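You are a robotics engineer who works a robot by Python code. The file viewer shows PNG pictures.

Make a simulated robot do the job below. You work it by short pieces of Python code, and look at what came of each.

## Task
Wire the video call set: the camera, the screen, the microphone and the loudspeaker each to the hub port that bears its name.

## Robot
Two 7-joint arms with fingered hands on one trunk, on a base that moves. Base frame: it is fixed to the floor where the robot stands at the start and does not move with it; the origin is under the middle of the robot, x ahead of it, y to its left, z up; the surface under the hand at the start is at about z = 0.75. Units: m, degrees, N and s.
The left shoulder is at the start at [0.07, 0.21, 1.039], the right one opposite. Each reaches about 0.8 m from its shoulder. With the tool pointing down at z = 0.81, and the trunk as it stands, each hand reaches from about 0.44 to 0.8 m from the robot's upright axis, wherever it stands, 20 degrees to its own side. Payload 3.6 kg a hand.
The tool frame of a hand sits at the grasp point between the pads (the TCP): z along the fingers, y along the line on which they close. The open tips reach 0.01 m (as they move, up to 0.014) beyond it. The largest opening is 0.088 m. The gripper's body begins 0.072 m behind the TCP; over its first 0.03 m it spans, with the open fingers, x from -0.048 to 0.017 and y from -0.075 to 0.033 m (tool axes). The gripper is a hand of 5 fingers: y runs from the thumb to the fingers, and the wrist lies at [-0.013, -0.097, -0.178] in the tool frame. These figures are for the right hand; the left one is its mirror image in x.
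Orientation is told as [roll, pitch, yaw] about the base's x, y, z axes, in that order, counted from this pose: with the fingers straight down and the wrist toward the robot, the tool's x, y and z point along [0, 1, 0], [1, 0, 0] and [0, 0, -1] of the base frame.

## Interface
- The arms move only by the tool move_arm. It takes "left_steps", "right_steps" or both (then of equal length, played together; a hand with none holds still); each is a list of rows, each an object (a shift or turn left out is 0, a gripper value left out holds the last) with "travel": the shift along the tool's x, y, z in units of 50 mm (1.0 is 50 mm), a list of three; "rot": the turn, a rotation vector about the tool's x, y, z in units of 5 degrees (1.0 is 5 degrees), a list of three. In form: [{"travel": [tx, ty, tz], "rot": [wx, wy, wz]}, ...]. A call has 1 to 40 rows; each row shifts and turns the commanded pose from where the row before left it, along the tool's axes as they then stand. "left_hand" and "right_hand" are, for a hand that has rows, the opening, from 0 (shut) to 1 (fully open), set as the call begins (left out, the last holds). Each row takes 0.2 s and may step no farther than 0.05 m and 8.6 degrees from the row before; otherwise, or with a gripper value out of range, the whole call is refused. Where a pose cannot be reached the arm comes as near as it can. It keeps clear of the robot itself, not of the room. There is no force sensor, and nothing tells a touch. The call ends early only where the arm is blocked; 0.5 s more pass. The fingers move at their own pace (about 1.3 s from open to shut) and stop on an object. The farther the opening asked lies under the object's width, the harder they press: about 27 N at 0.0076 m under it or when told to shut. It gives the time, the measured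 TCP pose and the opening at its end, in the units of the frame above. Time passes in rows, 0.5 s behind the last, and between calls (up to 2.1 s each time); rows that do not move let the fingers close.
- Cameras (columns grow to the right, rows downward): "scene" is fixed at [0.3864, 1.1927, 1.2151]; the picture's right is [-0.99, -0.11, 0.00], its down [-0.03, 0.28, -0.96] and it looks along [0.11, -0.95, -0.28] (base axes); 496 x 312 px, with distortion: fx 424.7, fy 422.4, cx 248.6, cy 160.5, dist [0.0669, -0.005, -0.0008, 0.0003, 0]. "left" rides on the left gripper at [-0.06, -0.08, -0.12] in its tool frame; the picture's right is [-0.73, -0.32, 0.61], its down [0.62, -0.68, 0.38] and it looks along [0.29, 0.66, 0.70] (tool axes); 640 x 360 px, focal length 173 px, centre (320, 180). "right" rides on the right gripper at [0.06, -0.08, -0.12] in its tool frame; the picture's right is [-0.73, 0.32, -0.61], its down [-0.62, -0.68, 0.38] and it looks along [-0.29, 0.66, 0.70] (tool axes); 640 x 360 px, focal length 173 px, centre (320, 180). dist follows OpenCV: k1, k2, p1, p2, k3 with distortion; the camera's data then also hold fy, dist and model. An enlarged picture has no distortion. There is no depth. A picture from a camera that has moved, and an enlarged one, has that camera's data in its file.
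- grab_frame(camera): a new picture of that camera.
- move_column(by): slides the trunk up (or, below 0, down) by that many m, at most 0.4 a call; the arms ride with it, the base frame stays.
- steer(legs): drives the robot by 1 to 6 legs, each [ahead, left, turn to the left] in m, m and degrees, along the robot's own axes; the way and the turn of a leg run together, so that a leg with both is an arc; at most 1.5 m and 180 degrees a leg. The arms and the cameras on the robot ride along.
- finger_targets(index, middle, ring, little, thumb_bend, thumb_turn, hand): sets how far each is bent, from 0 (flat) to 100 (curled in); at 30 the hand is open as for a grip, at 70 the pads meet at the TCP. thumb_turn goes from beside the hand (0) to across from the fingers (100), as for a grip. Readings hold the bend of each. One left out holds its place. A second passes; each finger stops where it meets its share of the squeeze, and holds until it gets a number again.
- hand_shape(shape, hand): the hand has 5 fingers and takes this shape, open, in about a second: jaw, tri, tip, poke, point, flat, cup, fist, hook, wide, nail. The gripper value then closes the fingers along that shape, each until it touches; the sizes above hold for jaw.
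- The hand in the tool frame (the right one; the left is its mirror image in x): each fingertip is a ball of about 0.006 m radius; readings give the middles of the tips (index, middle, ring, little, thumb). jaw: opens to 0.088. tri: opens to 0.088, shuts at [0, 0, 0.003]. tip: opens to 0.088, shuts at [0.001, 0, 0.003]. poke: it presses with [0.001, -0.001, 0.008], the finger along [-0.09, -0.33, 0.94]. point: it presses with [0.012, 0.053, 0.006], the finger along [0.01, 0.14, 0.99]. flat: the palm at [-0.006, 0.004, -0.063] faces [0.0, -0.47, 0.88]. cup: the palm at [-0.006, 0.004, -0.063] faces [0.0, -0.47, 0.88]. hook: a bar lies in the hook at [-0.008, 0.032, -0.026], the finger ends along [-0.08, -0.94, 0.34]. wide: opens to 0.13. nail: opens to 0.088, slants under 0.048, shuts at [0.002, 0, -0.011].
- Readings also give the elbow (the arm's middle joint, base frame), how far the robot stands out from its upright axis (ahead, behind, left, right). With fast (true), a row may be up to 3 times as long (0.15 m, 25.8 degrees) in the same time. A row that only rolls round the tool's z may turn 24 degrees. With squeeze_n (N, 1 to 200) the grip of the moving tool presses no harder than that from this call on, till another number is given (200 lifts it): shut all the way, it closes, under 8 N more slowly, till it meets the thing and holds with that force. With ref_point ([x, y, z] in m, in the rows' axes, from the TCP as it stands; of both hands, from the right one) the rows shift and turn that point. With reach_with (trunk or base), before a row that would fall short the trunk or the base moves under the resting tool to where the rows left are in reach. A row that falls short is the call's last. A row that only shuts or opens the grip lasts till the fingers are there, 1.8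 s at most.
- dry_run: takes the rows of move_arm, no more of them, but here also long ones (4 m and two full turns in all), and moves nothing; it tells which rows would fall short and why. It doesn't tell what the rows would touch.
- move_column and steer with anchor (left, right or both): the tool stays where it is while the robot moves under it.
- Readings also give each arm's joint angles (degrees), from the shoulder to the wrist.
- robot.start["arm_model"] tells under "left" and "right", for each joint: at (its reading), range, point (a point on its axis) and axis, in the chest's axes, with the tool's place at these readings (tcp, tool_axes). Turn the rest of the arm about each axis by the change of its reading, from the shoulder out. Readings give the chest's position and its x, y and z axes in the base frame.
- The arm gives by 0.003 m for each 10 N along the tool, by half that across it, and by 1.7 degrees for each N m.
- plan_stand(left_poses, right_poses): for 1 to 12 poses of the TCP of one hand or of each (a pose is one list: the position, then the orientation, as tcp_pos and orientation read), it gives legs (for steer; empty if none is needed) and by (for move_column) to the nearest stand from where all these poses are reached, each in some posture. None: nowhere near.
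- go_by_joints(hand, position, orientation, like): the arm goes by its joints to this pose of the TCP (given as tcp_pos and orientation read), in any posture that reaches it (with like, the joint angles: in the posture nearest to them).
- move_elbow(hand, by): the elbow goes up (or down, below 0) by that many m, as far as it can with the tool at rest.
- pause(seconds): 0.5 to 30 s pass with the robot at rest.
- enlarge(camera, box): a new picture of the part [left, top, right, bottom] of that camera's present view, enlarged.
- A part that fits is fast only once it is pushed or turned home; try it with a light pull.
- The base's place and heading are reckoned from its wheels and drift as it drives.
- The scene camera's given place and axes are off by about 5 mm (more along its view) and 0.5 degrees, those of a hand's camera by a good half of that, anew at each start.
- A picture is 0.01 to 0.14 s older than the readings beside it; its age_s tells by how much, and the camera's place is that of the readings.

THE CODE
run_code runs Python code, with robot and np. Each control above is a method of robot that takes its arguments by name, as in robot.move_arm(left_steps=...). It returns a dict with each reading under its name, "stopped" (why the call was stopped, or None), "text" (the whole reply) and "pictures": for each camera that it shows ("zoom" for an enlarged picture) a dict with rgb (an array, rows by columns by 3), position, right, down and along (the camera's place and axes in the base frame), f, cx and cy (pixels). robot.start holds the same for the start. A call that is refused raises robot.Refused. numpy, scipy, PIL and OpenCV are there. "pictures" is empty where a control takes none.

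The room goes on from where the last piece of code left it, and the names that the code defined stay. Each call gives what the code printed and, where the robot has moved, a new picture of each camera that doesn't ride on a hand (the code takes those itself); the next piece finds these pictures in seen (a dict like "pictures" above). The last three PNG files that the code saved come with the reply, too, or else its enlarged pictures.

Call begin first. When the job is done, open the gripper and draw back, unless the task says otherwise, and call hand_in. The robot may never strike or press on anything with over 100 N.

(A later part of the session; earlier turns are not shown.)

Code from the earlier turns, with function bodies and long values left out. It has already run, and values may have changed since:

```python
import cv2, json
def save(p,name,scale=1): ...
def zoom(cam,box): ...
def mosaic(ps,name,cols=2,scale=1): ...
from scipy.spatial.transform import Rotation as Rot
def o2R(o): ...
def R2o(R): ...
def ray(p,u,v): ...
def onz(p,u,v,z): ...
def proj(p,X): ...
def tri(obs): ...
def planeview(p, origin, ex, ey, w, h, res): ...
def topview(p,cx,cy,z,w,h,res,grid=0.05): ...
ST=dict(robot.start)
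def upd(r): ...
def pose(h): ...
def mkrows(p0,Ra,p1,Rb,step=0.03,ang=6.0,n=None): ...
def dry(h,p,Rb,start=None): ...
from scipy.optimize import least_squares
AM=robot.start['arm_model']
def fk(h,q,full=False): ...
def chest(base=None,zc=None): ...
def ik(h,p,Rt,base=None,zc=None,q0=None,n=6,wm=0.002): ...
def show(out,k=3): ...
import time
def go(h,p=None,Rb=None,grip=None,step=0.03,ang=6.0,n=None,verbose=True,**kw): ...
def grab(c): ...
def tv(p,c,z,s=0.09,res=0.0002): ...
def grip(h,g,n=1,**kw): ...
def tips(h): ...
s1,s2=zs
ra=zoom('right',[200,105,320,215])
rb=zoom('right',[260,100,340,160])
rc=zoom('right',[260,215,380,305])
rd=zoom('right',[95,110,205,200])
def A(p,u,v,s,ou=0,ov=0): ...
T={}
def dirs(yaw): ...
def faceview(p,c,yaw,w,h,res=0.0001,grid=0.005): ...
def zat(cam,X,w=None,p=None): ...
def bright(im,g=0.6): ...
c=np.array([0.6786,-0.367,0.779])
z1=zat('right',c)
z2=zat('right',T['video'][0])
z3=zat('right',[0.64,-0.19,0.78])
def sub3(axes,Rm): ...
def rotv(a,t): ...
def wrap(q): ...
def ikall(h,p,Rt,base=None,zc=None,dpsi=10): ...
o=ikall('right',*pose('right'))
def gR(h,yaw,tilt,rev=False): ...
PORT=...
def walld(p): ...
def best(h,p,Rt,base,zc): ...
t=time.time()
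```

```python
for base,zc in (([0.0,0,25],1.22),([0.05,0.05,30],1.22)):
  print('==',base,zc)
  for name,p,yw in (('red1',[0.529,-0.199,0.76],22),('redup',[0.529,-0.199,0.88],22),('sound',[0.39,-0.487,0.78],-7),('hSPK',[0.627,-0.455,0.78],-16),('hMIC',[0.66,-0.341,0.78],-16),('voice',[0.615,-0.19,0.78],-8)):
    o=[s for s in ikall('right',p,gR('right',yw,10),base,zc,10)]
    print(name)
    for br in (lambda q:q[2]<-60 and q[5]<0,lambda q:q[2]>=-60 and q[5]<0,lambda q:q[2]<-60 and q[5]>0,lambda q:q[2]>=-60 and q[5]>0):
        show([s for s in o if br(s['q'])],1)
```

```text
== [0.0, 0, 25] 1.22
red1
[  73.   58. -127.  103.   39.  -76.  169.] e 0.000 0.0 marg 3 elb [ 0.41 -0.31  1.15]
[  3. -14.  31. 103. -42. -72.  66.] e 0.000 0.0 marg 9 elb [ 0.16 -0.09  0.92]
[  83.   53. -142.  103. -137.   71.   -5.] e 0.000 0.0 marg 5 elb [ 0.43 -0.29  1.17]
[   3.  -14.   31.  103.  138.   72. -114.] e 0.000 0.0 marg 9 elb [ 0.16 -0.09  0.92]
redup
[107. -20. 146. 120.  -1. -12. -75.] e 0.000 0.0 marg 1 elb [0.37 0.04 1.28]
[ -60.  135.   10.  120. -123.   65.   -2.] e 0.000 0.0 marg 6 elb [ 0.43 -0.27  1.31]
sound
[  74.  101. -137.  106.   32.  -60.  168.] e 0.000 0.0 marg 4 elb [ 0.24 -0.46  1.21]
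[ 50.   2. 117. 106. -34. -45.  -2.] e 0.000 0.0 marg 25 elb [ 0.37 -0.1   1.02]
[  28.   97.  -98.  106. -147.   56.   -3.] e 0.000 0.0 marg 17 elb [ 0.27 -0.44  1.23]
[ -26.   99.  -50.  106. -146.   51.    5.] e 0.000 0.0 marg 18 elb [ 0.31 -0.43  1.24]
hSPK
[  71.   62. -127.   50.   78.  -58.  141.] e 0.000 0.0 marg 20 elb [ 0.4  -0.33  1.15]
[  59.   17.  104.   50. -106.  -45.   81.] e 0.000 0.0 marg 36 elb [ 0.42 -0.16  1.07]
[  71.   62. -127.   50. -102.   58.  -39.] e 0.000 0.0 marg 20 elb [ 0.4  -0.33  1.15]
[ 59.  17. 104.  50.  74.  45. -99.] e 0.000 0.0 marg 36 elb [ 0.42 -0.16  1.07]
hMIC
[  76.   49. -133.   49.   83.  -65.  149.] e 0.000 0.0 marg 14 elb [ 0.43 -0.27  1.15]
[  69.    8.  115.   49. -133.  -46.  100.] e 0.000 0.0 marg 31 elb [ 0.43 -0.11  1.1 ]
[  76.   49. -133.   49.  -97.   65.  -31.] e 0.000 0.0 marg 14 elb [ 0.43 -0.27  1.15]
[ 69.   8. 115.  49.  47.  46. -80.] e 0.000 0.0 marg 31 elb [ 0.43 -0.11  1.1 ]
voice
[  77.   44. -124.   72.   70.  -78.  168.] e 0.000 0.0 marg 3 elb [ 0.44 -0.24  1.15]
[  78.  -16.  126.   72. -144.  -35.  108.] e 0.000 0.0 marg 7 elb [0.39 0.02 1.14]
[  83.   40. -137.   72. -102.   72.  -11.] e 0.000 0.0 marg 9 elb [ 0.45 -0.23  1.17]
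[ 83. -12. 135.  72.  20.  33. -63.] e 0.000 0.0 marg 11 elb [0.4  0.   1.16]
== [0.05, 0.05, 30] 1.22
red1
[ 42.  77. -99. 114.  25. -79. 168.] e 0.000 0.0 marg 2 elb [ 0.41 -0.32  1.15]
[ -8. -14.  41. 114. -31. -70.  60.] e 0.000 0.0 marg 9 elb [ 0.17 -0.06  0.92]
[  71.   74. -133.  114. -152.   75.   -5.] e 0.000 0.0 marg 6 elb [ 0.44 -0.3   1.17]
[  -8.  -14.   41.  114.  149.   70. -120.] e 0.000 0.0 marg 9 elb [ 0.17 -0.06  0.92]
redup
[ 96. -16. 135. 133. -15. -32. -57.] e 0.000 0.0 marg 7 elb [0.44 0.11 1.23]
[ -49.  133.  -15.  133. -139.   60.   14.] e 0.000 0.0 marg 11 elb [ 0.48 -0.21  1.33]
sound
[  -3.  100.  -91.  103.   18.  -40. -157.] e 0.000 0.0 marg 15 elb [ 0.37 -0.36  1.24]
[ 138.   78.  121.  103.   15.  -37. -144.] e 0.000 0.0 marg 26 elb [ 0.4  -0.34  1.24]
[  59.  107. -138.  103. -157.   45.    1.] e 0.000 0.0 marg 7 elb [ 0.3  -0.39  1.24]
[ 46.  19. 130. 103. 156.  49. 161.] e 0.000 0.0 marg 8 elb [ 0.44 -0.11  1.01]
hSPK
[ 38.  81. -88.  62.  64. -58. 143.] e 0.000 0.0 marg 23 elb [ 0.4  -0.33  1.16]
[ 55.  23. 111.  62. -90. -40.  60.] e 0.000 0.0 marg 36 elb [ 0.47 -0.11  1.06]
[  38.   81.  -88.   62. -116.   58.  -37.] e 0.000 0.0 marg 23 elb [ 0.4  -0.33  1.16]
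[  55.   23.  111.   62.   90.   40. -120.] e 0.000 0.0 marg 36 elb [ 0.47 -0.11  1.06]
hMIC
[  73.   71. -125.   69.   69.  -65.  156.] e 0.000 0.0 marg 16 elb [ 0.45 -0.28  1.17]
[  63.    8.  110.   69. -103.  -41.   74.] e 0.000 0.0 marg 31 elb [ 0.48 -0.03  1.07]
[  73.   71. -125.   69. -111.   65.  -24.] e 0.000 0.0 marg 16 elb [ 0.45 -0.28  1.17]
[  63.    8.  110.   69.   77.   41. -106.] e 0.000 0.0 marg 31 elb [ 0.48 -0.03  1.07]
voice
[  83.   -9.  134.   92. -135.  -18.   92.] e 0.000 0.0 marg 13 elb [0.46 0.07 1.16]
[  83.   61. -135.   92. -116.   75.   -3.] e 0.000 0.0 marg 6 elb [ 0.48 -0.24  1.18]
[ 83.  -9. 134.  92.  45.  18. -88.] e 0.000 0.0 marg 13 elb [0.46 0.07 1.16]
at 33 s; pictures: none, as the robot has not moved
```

```python
def nat(h,p,Rt,base,zc,dpsi=15):
    o=[s for s in ikall(h,p,Rt,base,zc,dpsi) if walld(s['elbow'])>0.11 and s['elbow'][2]>0.95 and s['q'][5]<0 and s['q'][2]<0 and s['q'][1]>0]
    return o[0] if o else None
t=time.time()
for name,tilt in (('voice',12),('hCAM',12),('video',8),('sound',12),('voice',35),('hCAM',35),('sound',35)):
    P_,yw=PORT[name];p=np.array(P_)-dirs(yw)[0]*0.025;res=[]
    for bx in(-0.1,0,0.1,0.2):
        for by in(0.3,0.15,0,-0.15):
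            for hd in(-30,-5,20,40):
                for zc in(1.1,1.22,1.34):
                    s=nat('right',p,gR('right',yw,tilt),[bx,by,hd],zc)
                    if s: res.append((round(s['marg']),bx,by,hd,zc))
    res.sort(reverse=True);print(name,tilt,len(res),res[:12])
print(time.time()-t)
```

```text
voice 12 81 [(32, 0, 0.3, 40, 1.22), (31, 0, 0.3, 40, 1.1), (29, 0.1, 0.3, 40, 1.34), (27, 0.2, 0.3, 40, 1.22), (27, 0.1, 0.3, 20, 1.34), (25, 0.2, 0.3, 40, 1.1), (25, 0, 0.15, 20, 1.34), (24, 0, 0.3, 20, 1.22), (24, -0.1, 0.15, 40, 1.22), (23, 0.2, 0.3, 40, 1.34), (21, 0.1, 0.3, 40, 1.1), (20, 0.2, 0.3, 20, 1.34)]
hCAM 12 63 [(42, 0.2, 0.3, 20, 1.22), (42, 0.2, 0.3, 20, 1.1), (32, 0.2, 0.3, -5, 1.22), (31, 0, 0.15, 40, 1.1), (27, 0.2, 0.15, -5, 1.34), (27, 0.1, 0.15, 40, 1.1), (26, 0.2, 0.3, 40, 1.1), (26, 0.2, 0.15, 40, 1.1), (25, 0.1, 0.3, 20, 1.1), (23, 0.1, 0.15, 20, 1.1), (22, 0.2, 0.15, 20, 1.34), (21, 0.2, 0.3, 40, 1.22)]
video 8 6 [(19, 0.2, 0, 40, 1.1), (18, 0.2, -0.15, 40, 1.1), (15, 0.2, -0.15, 40, 1.22), (9, 0.2, 0, 20, 1.1), (9, 0.2, -0.15, 20, 1.22), (3, 0.1, -0.15, 40, 1.1)]
sound 12 125 [(54, 0.2, 0.3, -5, 1.22), (44, 0, 0.15, 20, 1.34), (43, 0.2, 0.3, -5, 1.1), (43, 0.2, 0.15, 20, 1.22), (43, 0, 0.3, 20, 1.1), (42, 0.2, 0.3, -30, 1.22), (41, 0.2, 0.15, 20, 1.34), (40, 0.1, 0.3, 20, 1.1), (40, 0.1, 0.3, -5, 1.22), (40, 0.1, 0.15, 40, 1.34), (40, -0.1, 0.15, 40, 1.1), (40, -0.1, 0.15, 20, 1.22)]
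voice 35 80 [(38, 0.1, 0.3, 40, 1.34), (36, 0.1, 0.3, -5, 1.34), (34, 0.2, 0.3, -5, 1.34), (32, 0.1, 0.3, 40, 1.1), (32, -0.1, 0.3, 40, 1.22), (31, 0.2, 0.3, -30, 1.34), (31, 0, 0.3, -5, 1.22), (30, 0.1, 0.3, 40, 1.22), (29, 0.2, 0.3, 40, 1.34), (26, 0.1, 0.3, -30, 1.22), (26, 0.1, 0.15, -5, 1.34), (26, 0, 0.15, 40, 1.1)]
hCAM 35 77 [(46, 0.1, 0.3, 40, 1.1), (41, 0.2, 0.3, 40, 1.1), (40, 0.2, 0.15, 40, 1.34), (34, 0.2, 0.3, -5, 1.22), (34, 0.2, 0.15, -5, 1.34), (32, 0.2, 0.3, -30, 1.1), (32, 0.2, 0.15, 40, 1.1), (32, 0.1, 0.3, 20, 1.22), (32, 0.1, 0.3, -5, 1.1), (32, -0.1, 0.15, 40, 1.1), (31, 0.2, 0.3, 40, 1.22), (31, 0.1, 0.15, 40, 1.1)]
sound 35 126 [(53, 0.2, 0.15, -30, 1.34), (53, 0, 0.3, -5, 1.1), (51, 0.2, 0.3, -30, 1.1), (50, 0.2, 0.3, -5, 1.22), (48, 0.1, 0.3, -30, 1.1), (47, 0.2, 0.3, -30, 1.22), (46, 0.1, 0.3, -5, 1.22), (45, 0.1, 0.3, 20, 1.1), (45, 0, 0.15, 20, 1.34), (42, 0.2, 0, -30, 1.34), (42, 0.1, 0.15, -30, 1.34), (41, 0, 0.3, 20, 1.1)]
10.823236227035522
at 33 s; pictures: none, as the robot has not moved
```

```python
def findstand(h,poses,bxs,bys,hds,zcs,k=10):
    res=[]
    for bx in bxs:
        for by in bys:
            for hd in hds:
                for zc in zcs:
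                    ms=[]
                    for p,Rt in poses:
                        s=nat(h,p,Rt,[bx,by,hd],zc)
                        if not s: break
                        ms.append(int(round(s['marg'])))
                    else: res.append((min(ms),bx,by,hd,zc,ms))
    res.sort(reverse=True)
    for r in res[:k]: print(r)
    return res
ps=[([0.627,-0.455,0.784],gR('right',-16,12)),([0.529,-0.199,0.76],gR('right',22,12)),([0.529,-0.199,0.84],gR('right',22,12)),([0.39,-0.487,0.784],gR('right',-7,12))]
_=findstand('right',ps,(-0.05,0,0.05,0.1),(0,0.075,0.15,0.225),(-5,10,25,40),(1.15,1.22,1.3,1.38))
print()
_=findstand('right',ps[1:],(-0.15,-0.1,-0.05,0,0.05),(0,0.075,0.15,0.225),(-5,10,25,40),(1.15,1.22,1.3,1.38))
```

```text
(17, 0, 0.15, 40, 1.15, [17, 20, 18, 35])
(16, 0.1, 0.225, 40, 1.15, [23, 26, 16, 27])
(16, 0, 0.15, 25, 1.15, [16, 16, 16, 28])
(14, 0.1, 0.225, 25, 1.15, [35, 20, 14, 44])
(14, 0.1, 0.225, 10, 1.15, [27, 14, 17, 37])
(13, -0.05, 0.075, 40, 1.15, [27, 14, 13, 27])
(12, 0.05, 0.15, 40, 1.15, [46, 19, 12, 28])
(12, 0.05, 0.15, 25, 1.15, [23, 12, 12, 28])
(11, 0.1, 0.15, 25, 1.3, [17, 16, 11, 19])
(11, 0.05, 0.15, 25, 1.22, [30, 13, 13, 11])

(32, -0.15, 0.15, 40, 1.15, [32, 34, 38])
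(31, -0.15, 0.15, 40, 1.22, [34, 31, 34])
(29, -0.05, 0.225, 25, 1.22, [30, 29, 40])
(26, 0, 0.225, 10, 1.3, [32, 26, 26])
(26, -0.1, 0.15, 40, 1.15, [26, 27, 40])
(26, -0.15, 0.075, 25, 1.3, [34, 26, 38])
(24, -0.05, 0.225, -5, 1.22, [30, 24, 28])
(24, -0.1, 0.15, 25, 1.3, [32, 24, 29])
(24, -0.15, 0.075, 40, 1.3, [31, 24, 39])
(23, 0.05, 0.225, 10, 1.3, [26, 23, 43])
at 33 s; pictures: none, as the robot has not moved
```

```python
r=upd(robot.move_column(by=0.13));print(ST['chest position'],r['stopped'])
go('left',[0.45,0.25,1.15],[0,25,-10])
pl=grab('left');save(pl,'l.png',2)
mosaic([topview(pl,0.2,0.3,0.0,2.0,2.0,0.003,0.2),topview(grab('scene'),0.2,0.0,0.0,2.0,2.0,0.003,0.2)],'a.png',2)
```

```text
[0.0031, -0.0012, 1.1688] None
left at [0.4486 0.2509 1.1509] [ -0.5  24.7 -10.2] err [-1.4  0.9  0.9] 0.5 w 0.0246 q [145.7, 52.7, -128.1, 104.3, 115.8, -81.5, 31.7] stop None
at 37 s; pictures: scene, l.png, a.png
```

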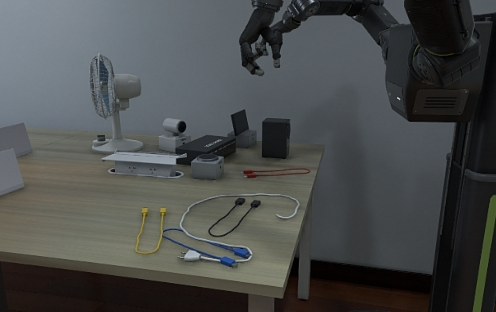

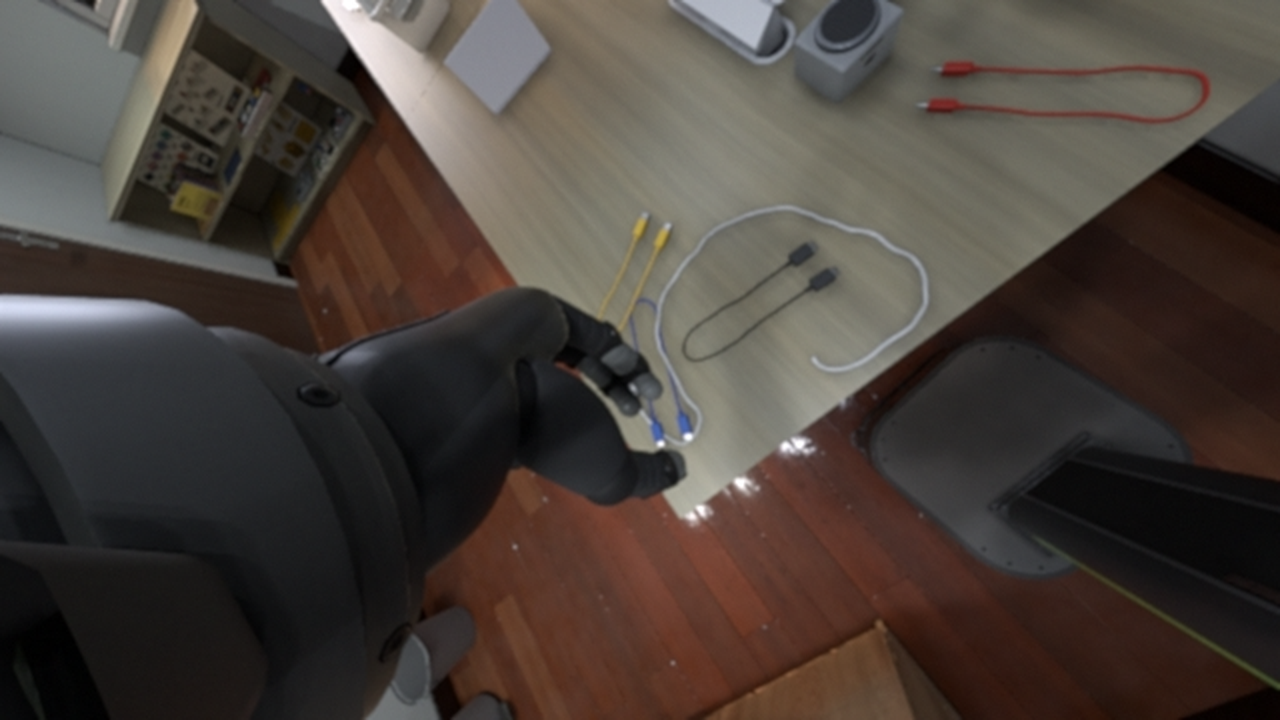

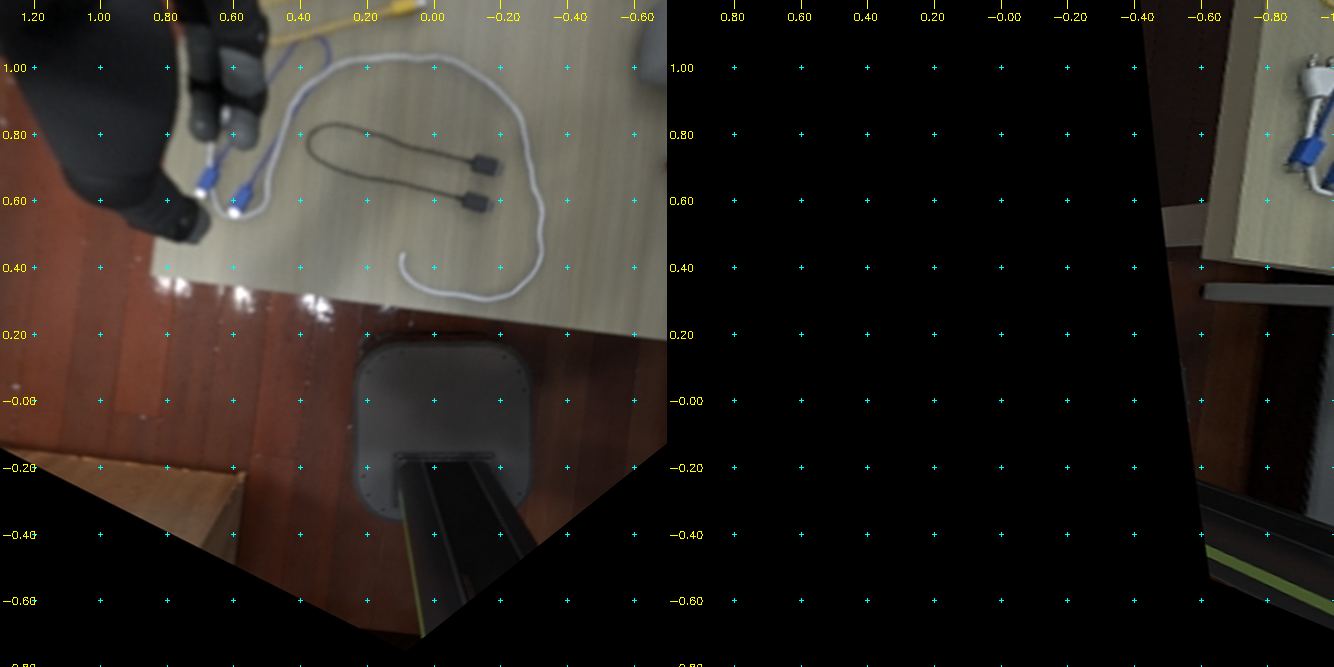

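```python
def drive(x,y,hd,**kw):
    bx,by,bh=ST['robot x, y, heading'];a=np.radians(bh);d=np.array([x-bx,y-by])
    legs=[]
    if np.linalg.norm(d)>0.008: legs.append([float(np.cos(a)*d[0]+np.sin(a)*d[1]),float(-np.sin(a)*d[0]+np.cos(a)*d[1]),0.])
    if abs(hd-bh)>0.7: legs.append([0.,0.,float(hd-bh)])
    r=upd(robot.steer(legs=legs,**kw));print('base',ST['robot x, y, heading'],'stop',r['stopped']);return r
def stat():
    for h in('left','right'): print(h,ST[h+'_tcp_pos'],ST[h+'_orientation'],'q',ST[h+'_joint angles'],'elb',ST[h+'_elbow'],'w',ST[h+'_gripper_width'])
    print('base',ST['robot x, y, heading'],'chest',ST['chest position'],'t',ST['time_s'])
go('left',[0.52,0.1,1.15],[0,0,-20])
drive(0.05,0.15,35);stat()
for p,Rt in ps: show([s for s in ikall('right',p,Rt) if s['q'][5]<0 and s['q'][2]<0 and s['q'][1]>0],3);print()
save(grab('right'),'r.png',2)
```

```text
left at [0.5189 0.0984 1.1488] [  0.5   0.4 -20. ] err [-1.1 -1.6 -1.2] 0.6 w 0.0246 q [140.2, 35.9, -123.5, 107.5, 100.7, -52.7, 47.1] stop None
base [0.0513, 0.147, 35.1] stop None
left [0.4201, 0.5241, 1.1509] [0.2, 0.3, 14.8] q [140.0, 36.1, -123.5, 107.5, 100.6, -52.5, 47.1] elb [0.0427, 0.595, 1.3581] w 0.0246
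right [0.6314, 0.1518, 1.1601] [0.0, -10.0, 3.1] q [159.7, 61.3, -140.5, 123.4, 74.3, -81.0, 84.4] elb [0.4422, -0.1531, 1.317] w 0.0255
base [0.0513, 0.147, 35.1] chest [0.0538, 0.1459, 1.169] t 41.8
[-51.  88.  -9.  50.  83. -44. 125.] e 0.000 0.0 marg 15 elb [ 0.41 -0.23  1.14]
[ 160.  126. -136.   50.   14.  -71.   97.] e 0.000 0.0 marg 10 elb [ 0.35 -0.22  1.01]
[ 155.  122. -141.   50.   22.  -70.  101.] e 0.000 0.0 marg 6 elb [ 0.35 -0.23  1.02]

[ -52.  114.  -34.  119.   16.  -53. -158.] e 0.000 0.0 marg 14 elb [ 0.48 -0.16  1.22]
[  68.  104. -128.  119.   18.  -64.  163.] e 0.000 0.0 marg 9 elb [ 0.36 -0.27  1.17]
[  88.  110. -142.  119.   17.  -66.  153.] e 0.000 0.0 marg 5 elb [ 0.32 -0.28  1.15]

[ -34.  128.  -51.  130.   16.  -47. -155.] e 0.000 0.0 marg 14 elb [ 0.46 -0.13  1.3 ]
[  53.  116. -105.  130.   27.  -65.  153.] e 0.000 0.0 marg 14 elb [ 0.32 -0.27  1.23]
[ -44.  134.  -48.  130.   11.  -44. -142.] e 0.000 0.0 marg 13 elb [ 0.49 -0.09  1.3 ]

[  -8.  102. -107.   88.  -17.  -22. -112.] e 0.000 0.0 marg 40 elb [ 0.4  -0.24  1.2 ]
[-43. 101. -80.  88. -26. -25. -95.] e 0.000 0.0 marg 23 elb [ 0.42 -0.22  1.19]
[  19.  105. -126.   88.   -6.  -20. -131.] e 0.000 0.0 marg 21 elb [ 0.37 -0.25  1.22]
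at 42 s; pictures: scene, r.png
```

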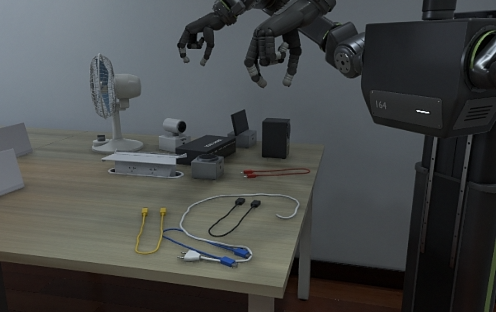

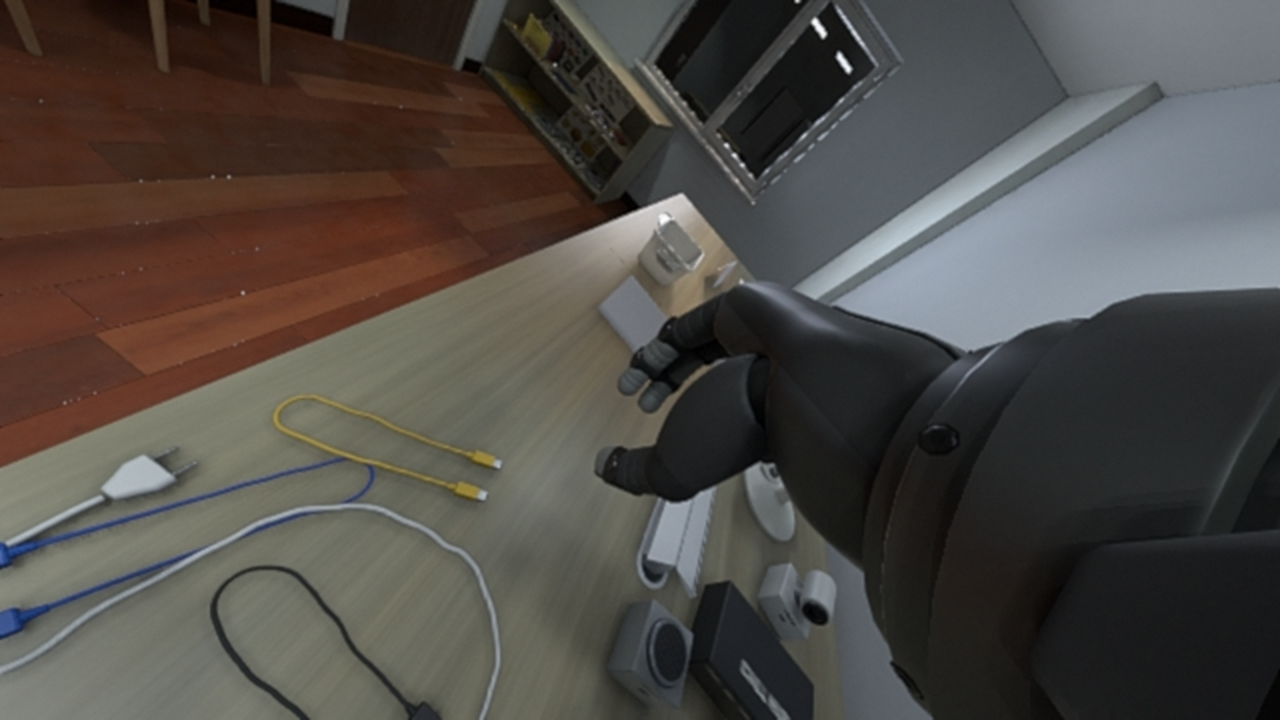

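```python
def dryok(h,wps):
    p0,Ra=pose(h);rows=[]
    for p,Rb in wps:
        p=np.array(p,float);Rb=o2R(Rb) if np.ndim(Rb)==1 else Rb
        rows.append({'travel':[float(x) for x in Ra.T@(p-p0)/0.05],'rot':[float(x) for x in Rot.from_matrix(Ra.T@Rb).as_rotvec(degrees=True)/5]});p0,Ra=p,Rb
    t=robot.dry_run(**{h+'_steps':rows})['text'];return t.split('\n')[0]
MOUNT={'right':np.array([0.06,-0.08,-0.12]),'left':np.array([-0.06,-0.08,-0.12])}
q=grab('right');p_,R_=pose('right');CR={'right':R_.T@np.stack([q['right'],q['down'],q['along']],1)};print(R_.T@(q['position']-p_),CR['right'].T)
q=grab('left');p_,R_=pose('left');CR['left']=R_.T@np.stack([q['right'],q['down'],q['along']],1);print(R_.T@(q['position']-p_),CR['left'].T)
def vcam(h,p,Rt):
    C=Rt@CR[h];return dict(position=np.array(p)+Rt@MOUNT[h],right=C[:,0],down=C[:,1],along=C[:,2],f=173.1,cx=320,cy=180)
TG={'grille':[0.684,-0.20,0.815],'hubtxt':[0.70,-0.42,0.81],'red':[0.538,-0.22,0.76],'voice':[0.641,-0.195,0.78],'black':[0.515,0.055,0.76]}
wps=[([0.60,-0.1,0.95],[0,0,-20]),([0.55,-0.2,0.92],[0,0,-20]),([0.52,-0.28,0.92],[0,0,-10]),([0.56,-0.3,0.95],[0,0,20]),([0.6,-0.25,0.92],[0,20,-30]),([0.55,-0.28,0.9],[0,0,-50]),([0.56,-0.22,0.9],gR('right',10,12))]
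for i in range(len(wps)):
    p,o=wps[i];c=vcam('right',p,o2R(o) if np.ndim(o)==1 else o)
    print(i,dryok('right',wps[:i+1])[:170]);print({k:np.round(proj(c,v)[0]).tolist() for k,v in TG.items()})
```

```text
[ 0.0603 -0.0785 -0.1198] [[-0.7259  0.3236 -0.6069]
 [-0.6242 -0.6808  0.3835]
 [-0.2891  0.6572  0.6961]]
[-0.0591 -0.0799 -0.1193] [[-0.7261 -0.3193  0.6089]
 [ 0.6223 -0.6821  0.3842]
 [ 0.2926  0.6579  0.694 ]]
0 right hand would fall short: row 1 (row 1: joint 3, 6 at its end (1 is at the shoulder); short by 0.302 m and 24.0 degrees; another posture of the arm reaches the last po
{'grille': [319.0, 203.0], 'hubtxt': [384.0, 221.0], 'red': [305.0, 289.0], 'voice': [305.0, 227.0], 'black': [61.0, 306.0]}
1 right hand would fall short: row 1, 2 (row 1: joint 3, 6 at its end (1 is at the shoulder); short by 0.302 m and 24.0 degrees; another posture of the arm reaches the last
{'grille': [285.0, 154.0], 'hubtxt': [367.0, 189.0], 'red': [265.0, 249.0], 'voice': [269.0, 182.0], 'black': [-119.0, 223.0]}
2 right hand would fall short: row 1, 2, 3 (row 1: joint 3, 6 at its end (1 is at the shoulder); short by 0.302 m and 24.0 degrees; another posture of the arm reaches the l
{'grille': [262.0, 122.0], 'hubtxt': [352.0, 180.0], 'red': [221.0, 212.0], 'voice': [242.0, 148.0], 'black': [-166.0, 83.0]}
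3 right hand would fall short: row 1, 2, 3, 4 (row 1: joint 3, 6 at its end (1 is at the shoulder); short by 0.302 m and 24.0 degrees; another posture of the arm reaches th
{'grille': [281.0, 152.0], 'hubtxt': [348.0, 239.0], 'red': [205.0, 210.0], 'voice': [255.0, 166.0], 'black': [67.0, 56.0]}
4 right hand would fall short: row 1, 2, 3, 4, 5 (row 1: joint 3, 6 at its end (1 is at the shoulder); short by 0.302 m and 24.0 degrees; another posture of the arm reaches
{'grille': [255.0, 146.0], 'hubtxt': [373.0, 166.0], 'red': [250.0, 248.0], 'voice': [245.0, 179.0], 'black': [-104.0, 282.0]}
5 right hand would fall short: row 1, 2, 3, 4, 5, 6 (row 1: joint 3, 6 at its end (1 is at the shoulder); short by 0.302 m and 24.0 degrees; another posture of the arm reac
{'grille': [171.0, 132.0], 'hubtxt': [315.0, 134.0], 'red': [214.0, 264.0], 'voice': [172.0, 182.0], 'black': [-3891.0, 2249.0]}
6 right hand would fall short: row 1, 2, 3, 4, 5, 6, 7 (row 1: joint 3, 6 at its end (1 is at the shoulder); short by 0.302 m and 24.0 degrees; another posture of the arm r
{'grille': [194.0, 183.0], 'hubtxt': [291.0, 115.0], 'red': [287.0, 256.0], 'voice': [219.0, 220.0], 'black': [-53.0, 856.0]}
at 42 s; pictures: scene
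```

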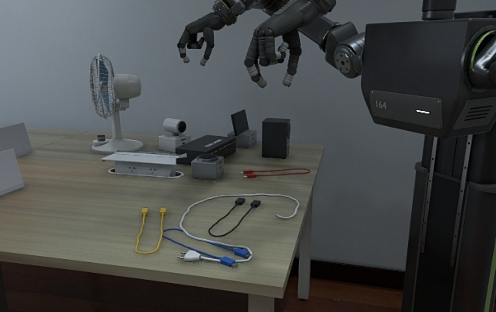

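```python
p=[0.6,-0.12,1.0];Rt=o2R([0,0,-25])
o=[s for s in ikall('right',p,Rt) if s['q'][5]<0];show(o,10)
def goj(h,p,Rt,like=None):
    o=R2o(Rt) if np.ndim(Rt)==2 else Rt
    kw={} if like is None else {'like':[float(x) for x in like]}
    r=upd(robot.go_by_joints(hand=h,position=[float(x) for x in p],orientation=[float(x) for x in o],**kw))
    print(h,'at',ST[h+'_tcp_pos'],ST[h+'_orientation'],'q',ST[h+'_joint angles'],'elb',ST[h+'_elbow'],'stop',r['stopped']);return r
goj('right',p,Rt,like=[20,110,-40,110,50,-65,120])
for i in range(len(wps)): print(i,dryok('right',wps[:i+1])[:170])
```

```text
[ 98.  -7.  94. 132. -59. -68. -73.] e 0.000 0.0 marg 12 elb [0.47 0.2  1.21]
[107.  -6.  99. 132. -61. -60. -78.] e 0.000 0.0 marg 12 elb [0.47 0.19 1.26]
[116.  -5. 105. 132. -61. -52. -83.] e 0.000 0.0 marg 12 elb [0.46 0.17 1.3 ]
[125.  -2. 110. 132. -61. -44. -89.] e 0.000 0.0 marg 12 elb [0.45 0.15 1.34]
[133.   1. 114. 132. -59. -36. -97.] e 0.000 0.0 marg 12 elb [0.44 0.12 1.37]
[ 141.    5.  118.  132.  -55.  -28. -106.] e 0.000 0.0 marg 12 elb [0.42 0.08 1.4 ]
[ 149.   10.  122.  132.  -45.  -21. -121.] e 0.000 0.0 marg 12 elb [0.41 0.05 1.42]
[ 156.   15.  125.  132.  -25.  -15. -146.] e 0.000 0.0 marg 12 elb [0.39 0.01 1.43]
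[ 27. 132. -55. 132.  61. -47.  98.] e 0.000 0.0 marg 12 elb [ 0.31 -0.23  1.35]
[ 38. 127. -59. 132.  61. -55.  92.] e 0.000 0.0 marg 12 elb [ 0.3  -0.25  1.31]
right at [0.6002, -0.1221, 1.0001] [0.3, 0.0, -25.2] q [25.6, 133.8, -54.5, 132.2, 60.8, -45.6, 99.6] elb [0.308, -0.222, 1.3546] stop None
0 every row is in reach
1 every row is in reach
2 every row is in reach
3 every row is in reach
4 every row is in reach
5 every row is in reach
6 every row is in reach
at 45 s; pictures: scene
```

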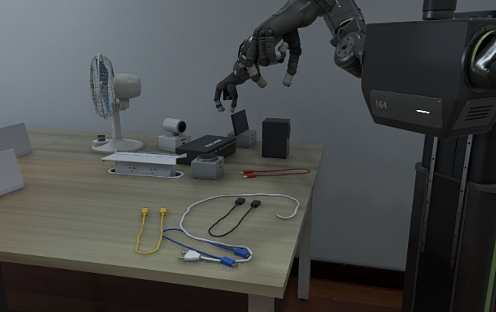

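```python
CAL={'right':[],'left':[]}
def snap(h,tg):
    r=upd(robot.pause(seconds=0.5));w=grab(h);d={'wide':w,'pose':pose(h)}
    for k,X in tg.items():
        u,v=proj(w,X)[0]
        if 15<u<625 and 15<v<345: d[k]=zat(h,X,p=w)
    CAL[h].append(d);p_,R_=pose(h);print(R_.T@(w['position']-p_),list(d)[2:]);return d
snap('right',TG)
for p,o in wps:
    go('right',p,o);snap('right',TG)
mosaic([d['wide'] for d in CAL['right']],'a.png',2)
```

```text
[ 0.0612 -0.08   -0.1205] ['grille', 'hubtxt', 'red', 'voice', 'black']
right at [ 0.6001 -0.0993  0.95  ] [ -0.1   0.2 -19.7] err [0.1 0.7 0. ] 0.4 w 0.0254 q [24.7, 124.8, -58.0, 133.1, 47.4, -47.7, 105.1] stop None
[ 0.06   -0.0805 -0.1209] ['grille', 'hubtxt', 'red', 'voice', 'black']
right at [ 0.5515 -0.1989  0.9229] [  0.    0.2 -19.7] err [1.5 1.1 2.9] 0.4 w 0.0254 q [34.2, 133.4, -85.1, 130.2, 29.5, -29.7, 108.3] stop None
[ 0.0598 -0.0792 -0.1201] ['grille', 'hubtxt', 'red', 'voice']
right at [ 0.5201 -0.2784  0.9194] [  0.   -0.2 -10.5] err [ 0.1  1.6 -0.6] 0.5 w 0.0254 q [41.4, 139.0, -100.5, 119.3, 18.1, -7.5, 101.1] stop None
[ 0.0584 -0.0805 -0.1192] ['grille', 'hubtxt', 'red', 'voice']
right at [ 0.5587 -0.3033  0.9513] [-0.1 -0.2 20.2] err [-1.3 -3.3  1.3] 0.3 w 0.0254 q [38.2, 133.9, -95.7, 98.0, 5.8, 27.0, 93.1] stop None
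[ 0.0606 -0.0784 -0.1197] ['grille', 'hubtxt', 'red', 'voice', 'black']
right at [ 0.6024 -0.25    0.9197] [ -0.   20.3 -30.2] err [ 2.4  0.  -0.3] 0.4 w 0.0254 q [-25.4, 137.2, -64.8, 99.9, 30.7, 17.4, 146.3] stop None
[ 0.0596 -0.0797 -0.1194] ['grille', 'hubtxt', 'red', 'voice']
right at [ 0.5489 -0.2793  0.9022] [  0.3  -0.2 -50.1] err [-1.1  0.7  2.2] 0.4 w 0.0254 q [6.1, 131.1, -78.0, 120.7, 28.4, -29.7, 148.2] stop None
[ 0.0605 -0.0795 -0.1186] ['grille', 'hubtxt', 'red', 'voice']
right at [ 0.5584 -0.2207  0.8974] [ 11.7   0.  -80.1] err [-1.6 -0.7 -2.6] 0.3 w 0.0254 q [12.3, 124.3, -67.3, 127.1, 48.9, -55.5, 163.5] stop None
[ 0.0611 -0.0796 -0.1202] ['grille', 'hubtxt', 'red', 'voice']
at 61 s; pictures: scene, a.png
```

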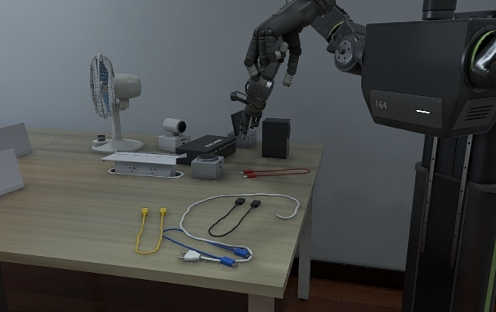

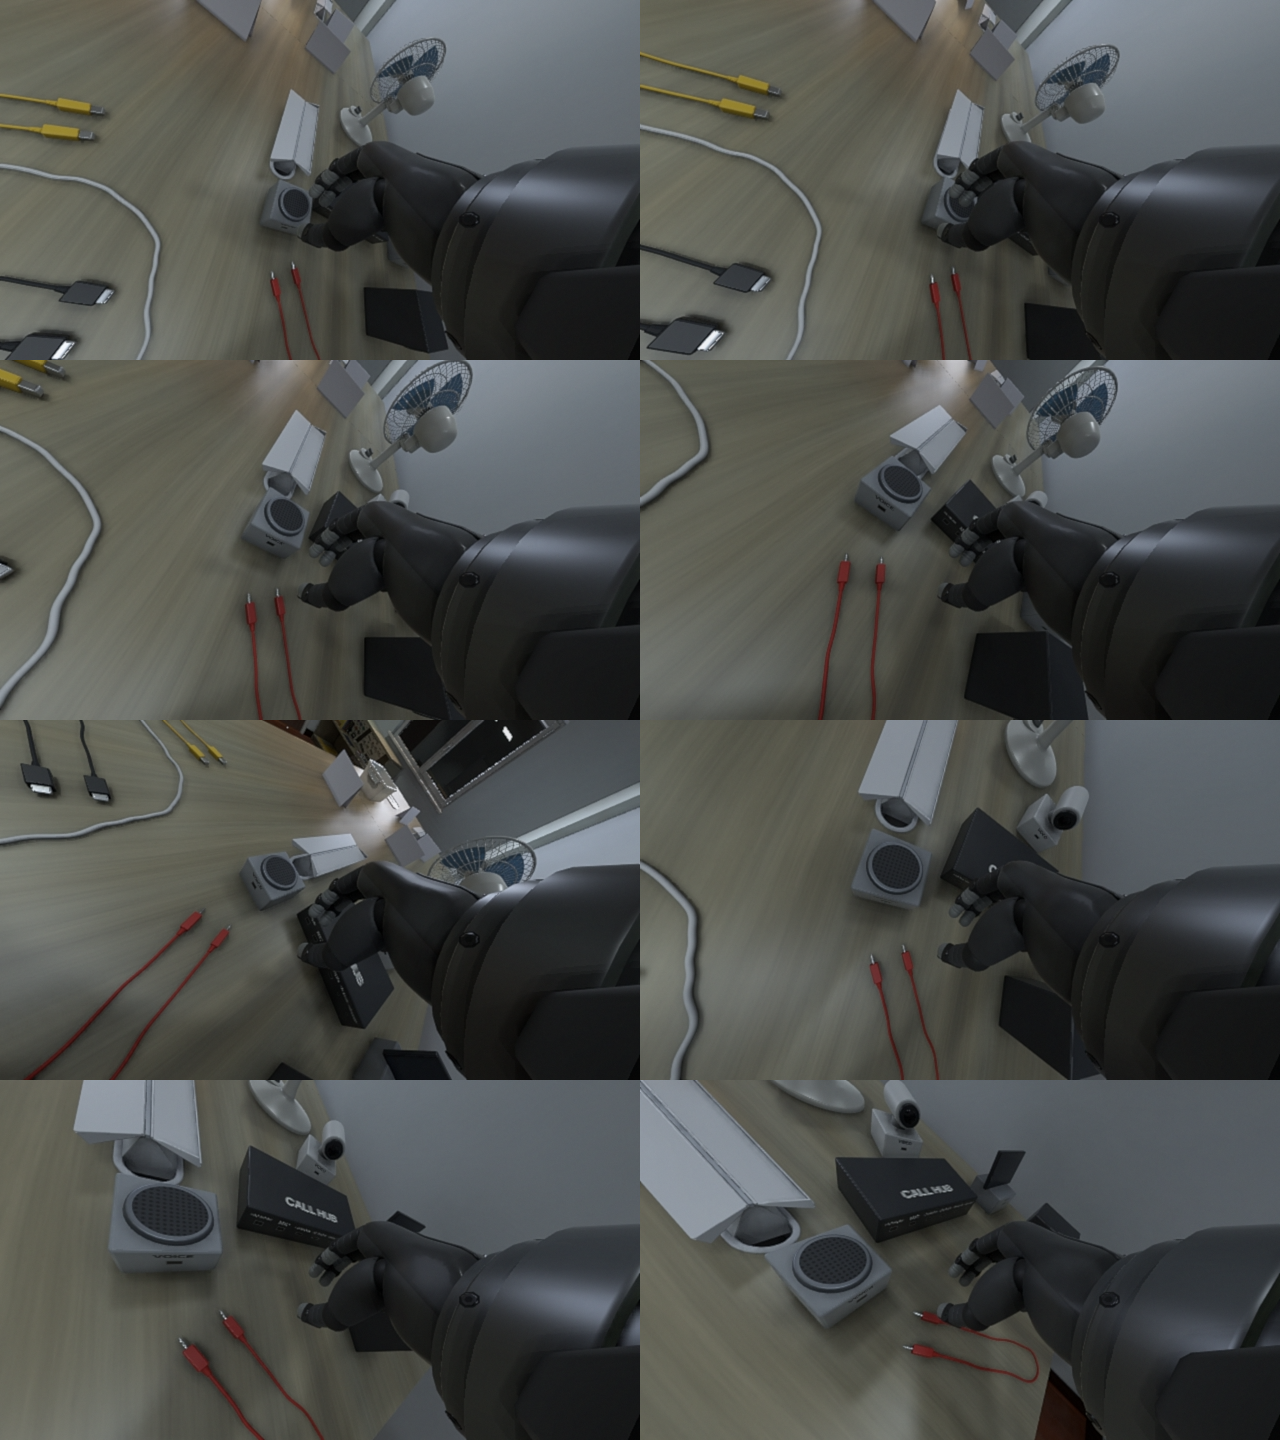

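```python
EX,EY=np.array([0,-1.,0]),np.array([-1.,0,0])
f_,l_,u_=dirs(-8)
PL={'grille':([0.684,-0.20,0.815],EX,EY,0.1,0.1),'red':([0.538,-0.22,0.761],EX,EY,0.1,0.1),'voice':([0.641,-0.195,0.785],-l_,-u_,0.1,0.1)}
ims=[]
for k,(o,ex,ey,w,h) in PL.items():
    for d in CAL['right']: ims.append(planeview(d[k],o,ex,ey,w,h,0.0005))
mosaic(ims,'a.png',8)
```

```text
at 61 s; pictures: a.png
```

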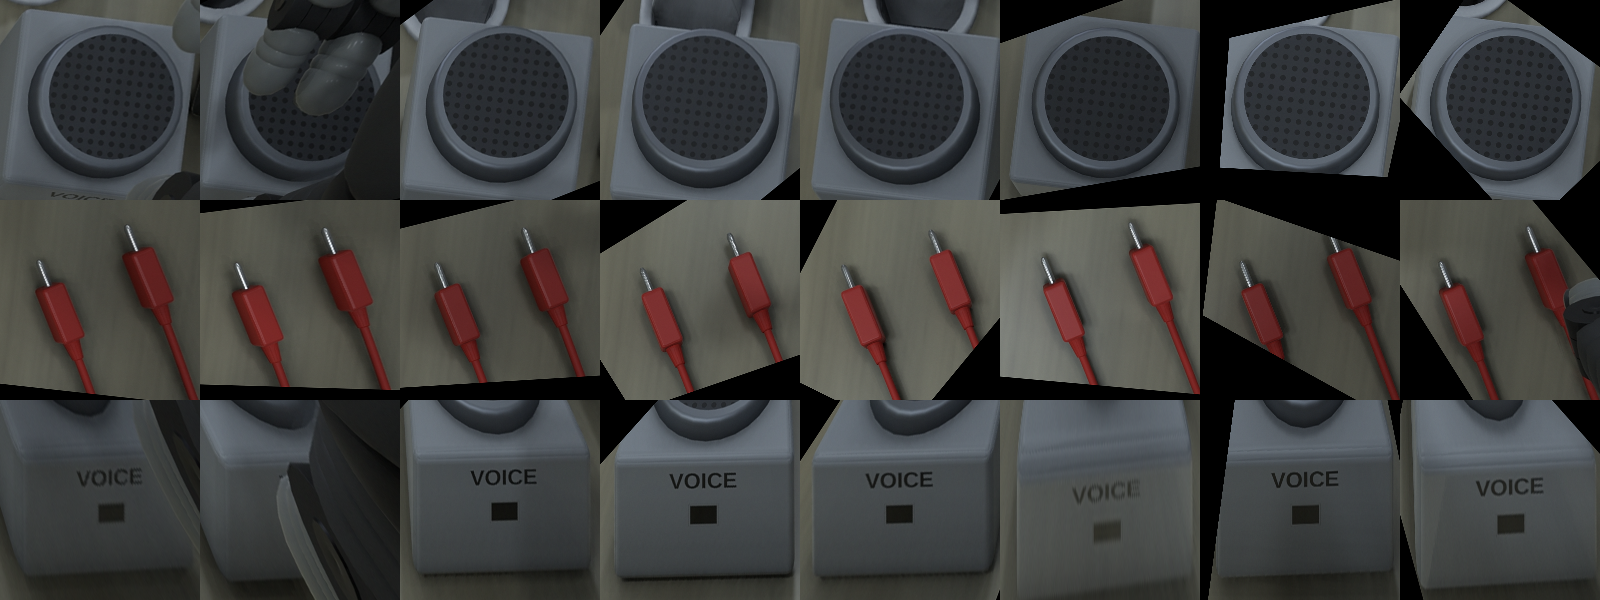

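```python
from scipy import ndimage as ndi
def pv2w(o,ex,ey,shape,res,u,v): return np.array(o)+(u-shape[1]/2)*res*np.array(ex)+(v-shape[0]/2)*res*np.array(ey)
def disk(r): 
    y,x=np.mgrid[-r:r+1,-r:r+1];return (x*x+y*y<=r*r).astype(np.uint8)
OBS=[];dbg=[]
res=0.0002
for i,d in enumerate(CAL['right']):
    # grille
    if i!=1:
        o,ex,ey,w,h=PL['grille'];im=planeview(d['grille'],o,ex,ey,w,h,res);g=cv2.GaussianBlur(im.mean(2),(0,0),1.5)
        c=np.array([255.,245.])
        for it in range(4):
            pts=[]
            for a in np.linspace(0,2*np.pi,90,endpoint=False):
                rr=np.arange(125,185,0.5) if it<2 else np.arange(rad-8,rad+8,0.25)
                pr_=ndi.map_coordinates(g,[c[1]+rr*np.sin(a),c[0]+rr*np.cos(a)],order=1);k=np.argmax(np.gradient(pr_));pts.append(c+rr[k]*np.array([np.cos(a),np.sin(a)]))
            pts=np.array(pts);s=least_squares(lambda x:np.linalg.norm(pts-x[:2],axis=1)-x[2],[*c,155],loss='cauchy');c=s.x[:2];rad=s.x[2]
        OBS.append((i,'grille',d['grille'],proj(d['grille'],pv2w(o,ex,ey,g.shape,res,*c))[0]));im=im.copy();cv2.circle(im,(int(c[0]),int(c[1])),int(rad),(255,0,0));dbg.append(im)
    o,ex,ey,w,h=PL['red'];im=planeview(d['red'],o,ex,ey,w,h,res).astype(float)
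    m=((im[...,0]-im[...,1])/(im[...,0]+im[...,1]+5)>0.2).astype(np.uint8);m=cv2.morphologyEx(m,cv2.MORPH_OPEN,disk(22))
    lab,n=ndi.label(m);im=im.astype(np.uint8)
    for j in range(1,n+1):
        v,u=ndi.center_of_mass(lab==j);nm='redL' if u<260 else 'redR'
        if (i,nm) in((7,'redR'),(6,'redL')): continue
        OBS.append((i,nm,d['red'],proj(d['red'],pv2w(o,ex,ey,m.shape,res,u,v))[0]));cv2.drawMarker(im,(int(u),int(v)),(0,255,0))
    dbg.append(im)
    if i!=1:
        o,ex,ey,w,h=PL['voice'];im=planeview(d['voice'],o,ex,ey,w,h,res);g=cv2.GaussianBlur(im.mean(2),(0,0),1.5)
        sub=g[255:370,200:330];m=sub<(np.percentile(sub,5)+np.median(sub))/2;lab,n=ndi.label(m);j=np.argmax(ndi.sum(m,lab,range(1,n+1)))+1
        v,u=ndi.center_of_mass(lab==j);u+=200;v+=255
        OBS.append((i,'voice',d['voice'],proj(d['voice'],pv2w(o,ex,ey,m.shape*0+g.shape,res,u,v))[0]));im=im.copy();cv2.drawMarker(im,(int(u),int(v)),(0,255,0));dbg.append(im)
mosaic(dbg,'a.png',8,0.35)
def corr(p,x):
    C=np.stack([p['right'],p['down'],p['along']],1);q=dict(p);q['position']=np.array(p['position'])+C@x[:3]
    C=C@Rot.from_rotvec(x[3:6]).as_matrix();q['right'],q['down'],q['along']=C.T;return q
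def calib(OBS,nv):
    names=sorted({o[1] for o in OBS});X0=np.concatenate([tri([(o[2],*o[3]) for o in OBS if o[1]==n])[0] for n in names])
    def f(x):
        r=list(x[:3]/0.002)+list(x[3:6]/np.radians(0.3));e=x[6:6+6*nv].reshape(nv,6);X=x[6+6*nv:].reshape(-1,3)
        r+=list((e[:,:3]/0.0006).ravel())+list((e[:,3:]/np.radians(0.12)).ravel())
        for i,n,p,uv in OBS: r+=list((proj(corr(p,x[:6]+e[i]),X[names.index(n)])[0]-uv)/1.0)
        return np.array(r)
    s=least_squares(f,np.r_[np.zeros(6+6*nv),X0],x_scale=0.001,loss='soft_l1');cov=np.linalg.inv(s.jac.T@s.jac);sd=np.sqrt(np.diag(cov))
    print('mount',s.x[:3]*1000,np.degrees(s.x[3:6]),'sd',sd[:3]*1000,np.degrees(sd[3:6]),'cost',s.cost,len(OBS))
    for j,n in enumerate(names): print(n,s.x[6+6*nv+3*j:][:3],sd[6+6*nv+3*j:][:3]*1000)
    print(np.round(s.x[6:6+6*nv].reshape(nv,6)*[1e3,1e3,1e3,57.3,57.3,57.3],2))
    return s.x[:6]
MC={'right':calib(OBS,8),'left':np.zeros(6),'scene':np.zeros(6)}
```

```text
mount [0.3344 2.4808 0.3499] [ 0.1481 -0.2098  0.2499] sd [1.3379 1.3296 1.5626] [0.1992 0.227  0.2606] cost 6.59915692570438 28
grille [ 0.6824 -0.2023  0.8175] [0.883  0.8415 1.9209]
redL [ 0.529  -0.2009  0.7547] [0.7814 0.8084 1.9644]
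redR [ 0.5467 -0.2455  0.7543] [0.7392 0.7658 2.0326]
voice [ 0.6373 -0.1965  0.7823] [0.7965 0.7689 1.9525]
[[-0.2   0.23 -0.02 -0.04 -0.07 -0.02]
 [-0.07 -0.31  0.18  0.13 -0.02  0.01]
 [ 0.46  0.18 -0.09 -0.02  0.07 -0.08]
 [ 0.23 -0.4  -0.07  0.11  0.03  0.01]
 [ 0.14  0.05 -0.18 -0.03  0.02  0.04]
 [-0.18 -0.03 -0.38 -0.05 -0.07  0.07]
 [-0.11  0.16  0.15 -0.    0.   -0.04]
 [-0.14  0.21  0.5  -0.01 -0.    0.02]]
at 61 s; pictures: a.png
```

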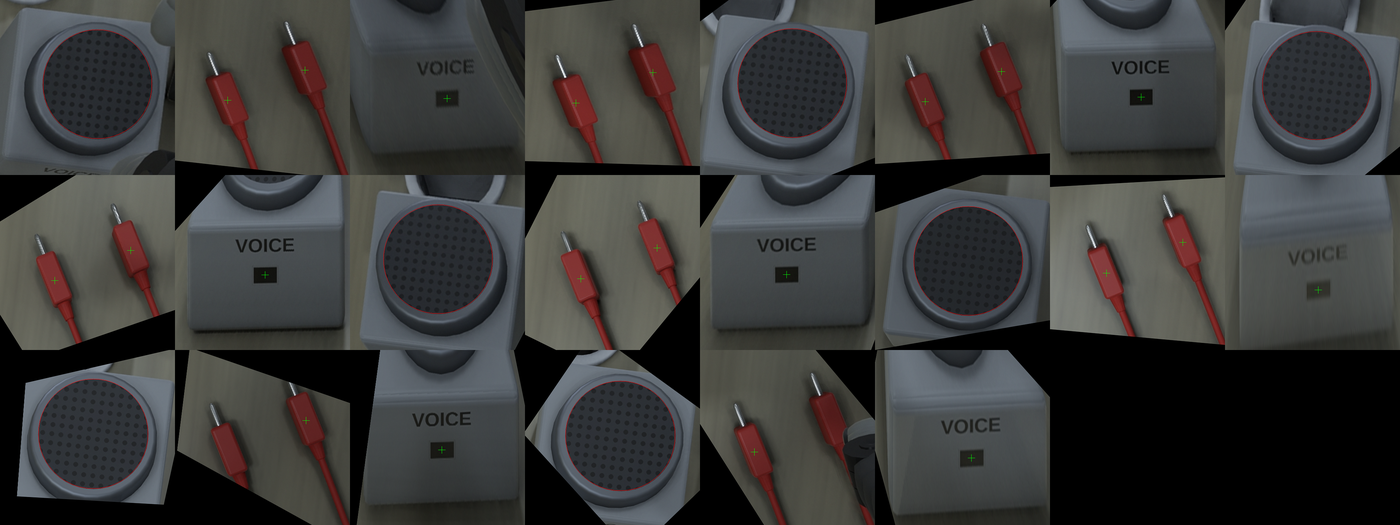

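```python
Cs=[d['pose'][1].T@np.stack([d['wide']['right'],d['wide']['down'],d['wide']['along']],1) for d in CAL['right']]
CR['right']=Rot.from_matrix(np.array([np.linalg.svd(c)[0]@np.linalg.svd(c)[2] for c in Cs])).mean().as_matrix();print(CR['right'].T)
def intool(h,p,mc=True):
    q=dict(p);q['position']=MOUNT[h].copy();q['right'],q['down'],q['along']=CR[h].T
    return corr(q,MC[h]) if mc else q
def drawball(im,p,X,r,col=(0,255,0)):
    d=np.array(X)-p['position'];D=np.linalg.norm(d);d/=D;a=np.cross(d,[0.3,0.5,0.8]);a/=np.linalg.norm(a);b=np.cross(d,a)
    t=np.linspace(0,2*np.pi,36,endpoint=False)[:,None];uv=proj(p,X+r*(a*np.cos(t)+b*np.sin(t)))
    for u,v in uv: cv2.circle(im,(int(round(u)),int(round(v))),0,col,-1)
ims=[]
for g in(0.3,0.2,0.45):
    grip('right',g);upd(robot.pause(seconds=0.5));tips('right')
    z=zoom('right',[255,170,362,250]);im=bright(z['rgb']).copy()
    for k in(0,1,4):
        drawball(im,intool('right',z),np.array(ST['right_fingertips'][k]),0.006);drawball(im,intool('right',z,False),np.array(ST['right_fingertips'][k]),0.006,(255,0,0))
    ims.append(im[:,130:480])
mosaic(ims,'a.png',3,1.5)
```

```text
[[-0.7255  0.3231 -0.6076]
 [-0.6239 -0.6813  0.3828]
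 [-0.2903  0.6569  0.6959]]
right tri w 0.0254 bend [58.0, 58.0, 95.0, 96.0, 58.0, 100.0] tips [[0.0069, 0.0188, 0.0037], [-0.007, 0.0194, 0.0025], [-0.021, -0.0059, -0.0459], [-0.0305, -0.0066, -0.0518], [-0.0001, -0.0199, 0.0021]]
right tri w 0.0171 bend [63.0, 62.0, 95.0, 96.0, 63.0, 100.0] tips [[0.0073, 0.0142, 0.0031], [-0.0071, 0.015, 0.0029], [-0.0211, -0.0063, -0.0473], [-0.0293, -0.007, -0.0525], [0.0002, -0.015, 0.0038]]
right tri w 0.0384 bend [52.0, 52.0, 95.0, 96.0, 53.0, 100.0] tips [[0.008, 0.0249, 0.0021], [-0.0071, 0.0254, 0.0028], [-0.0211, -0.0063, -0.0473], [-0.0293, -0.007, -0.0525], [-0.0005, -0.0262, 0.0029]]
at 65 s; pictures: scene, a.png
```

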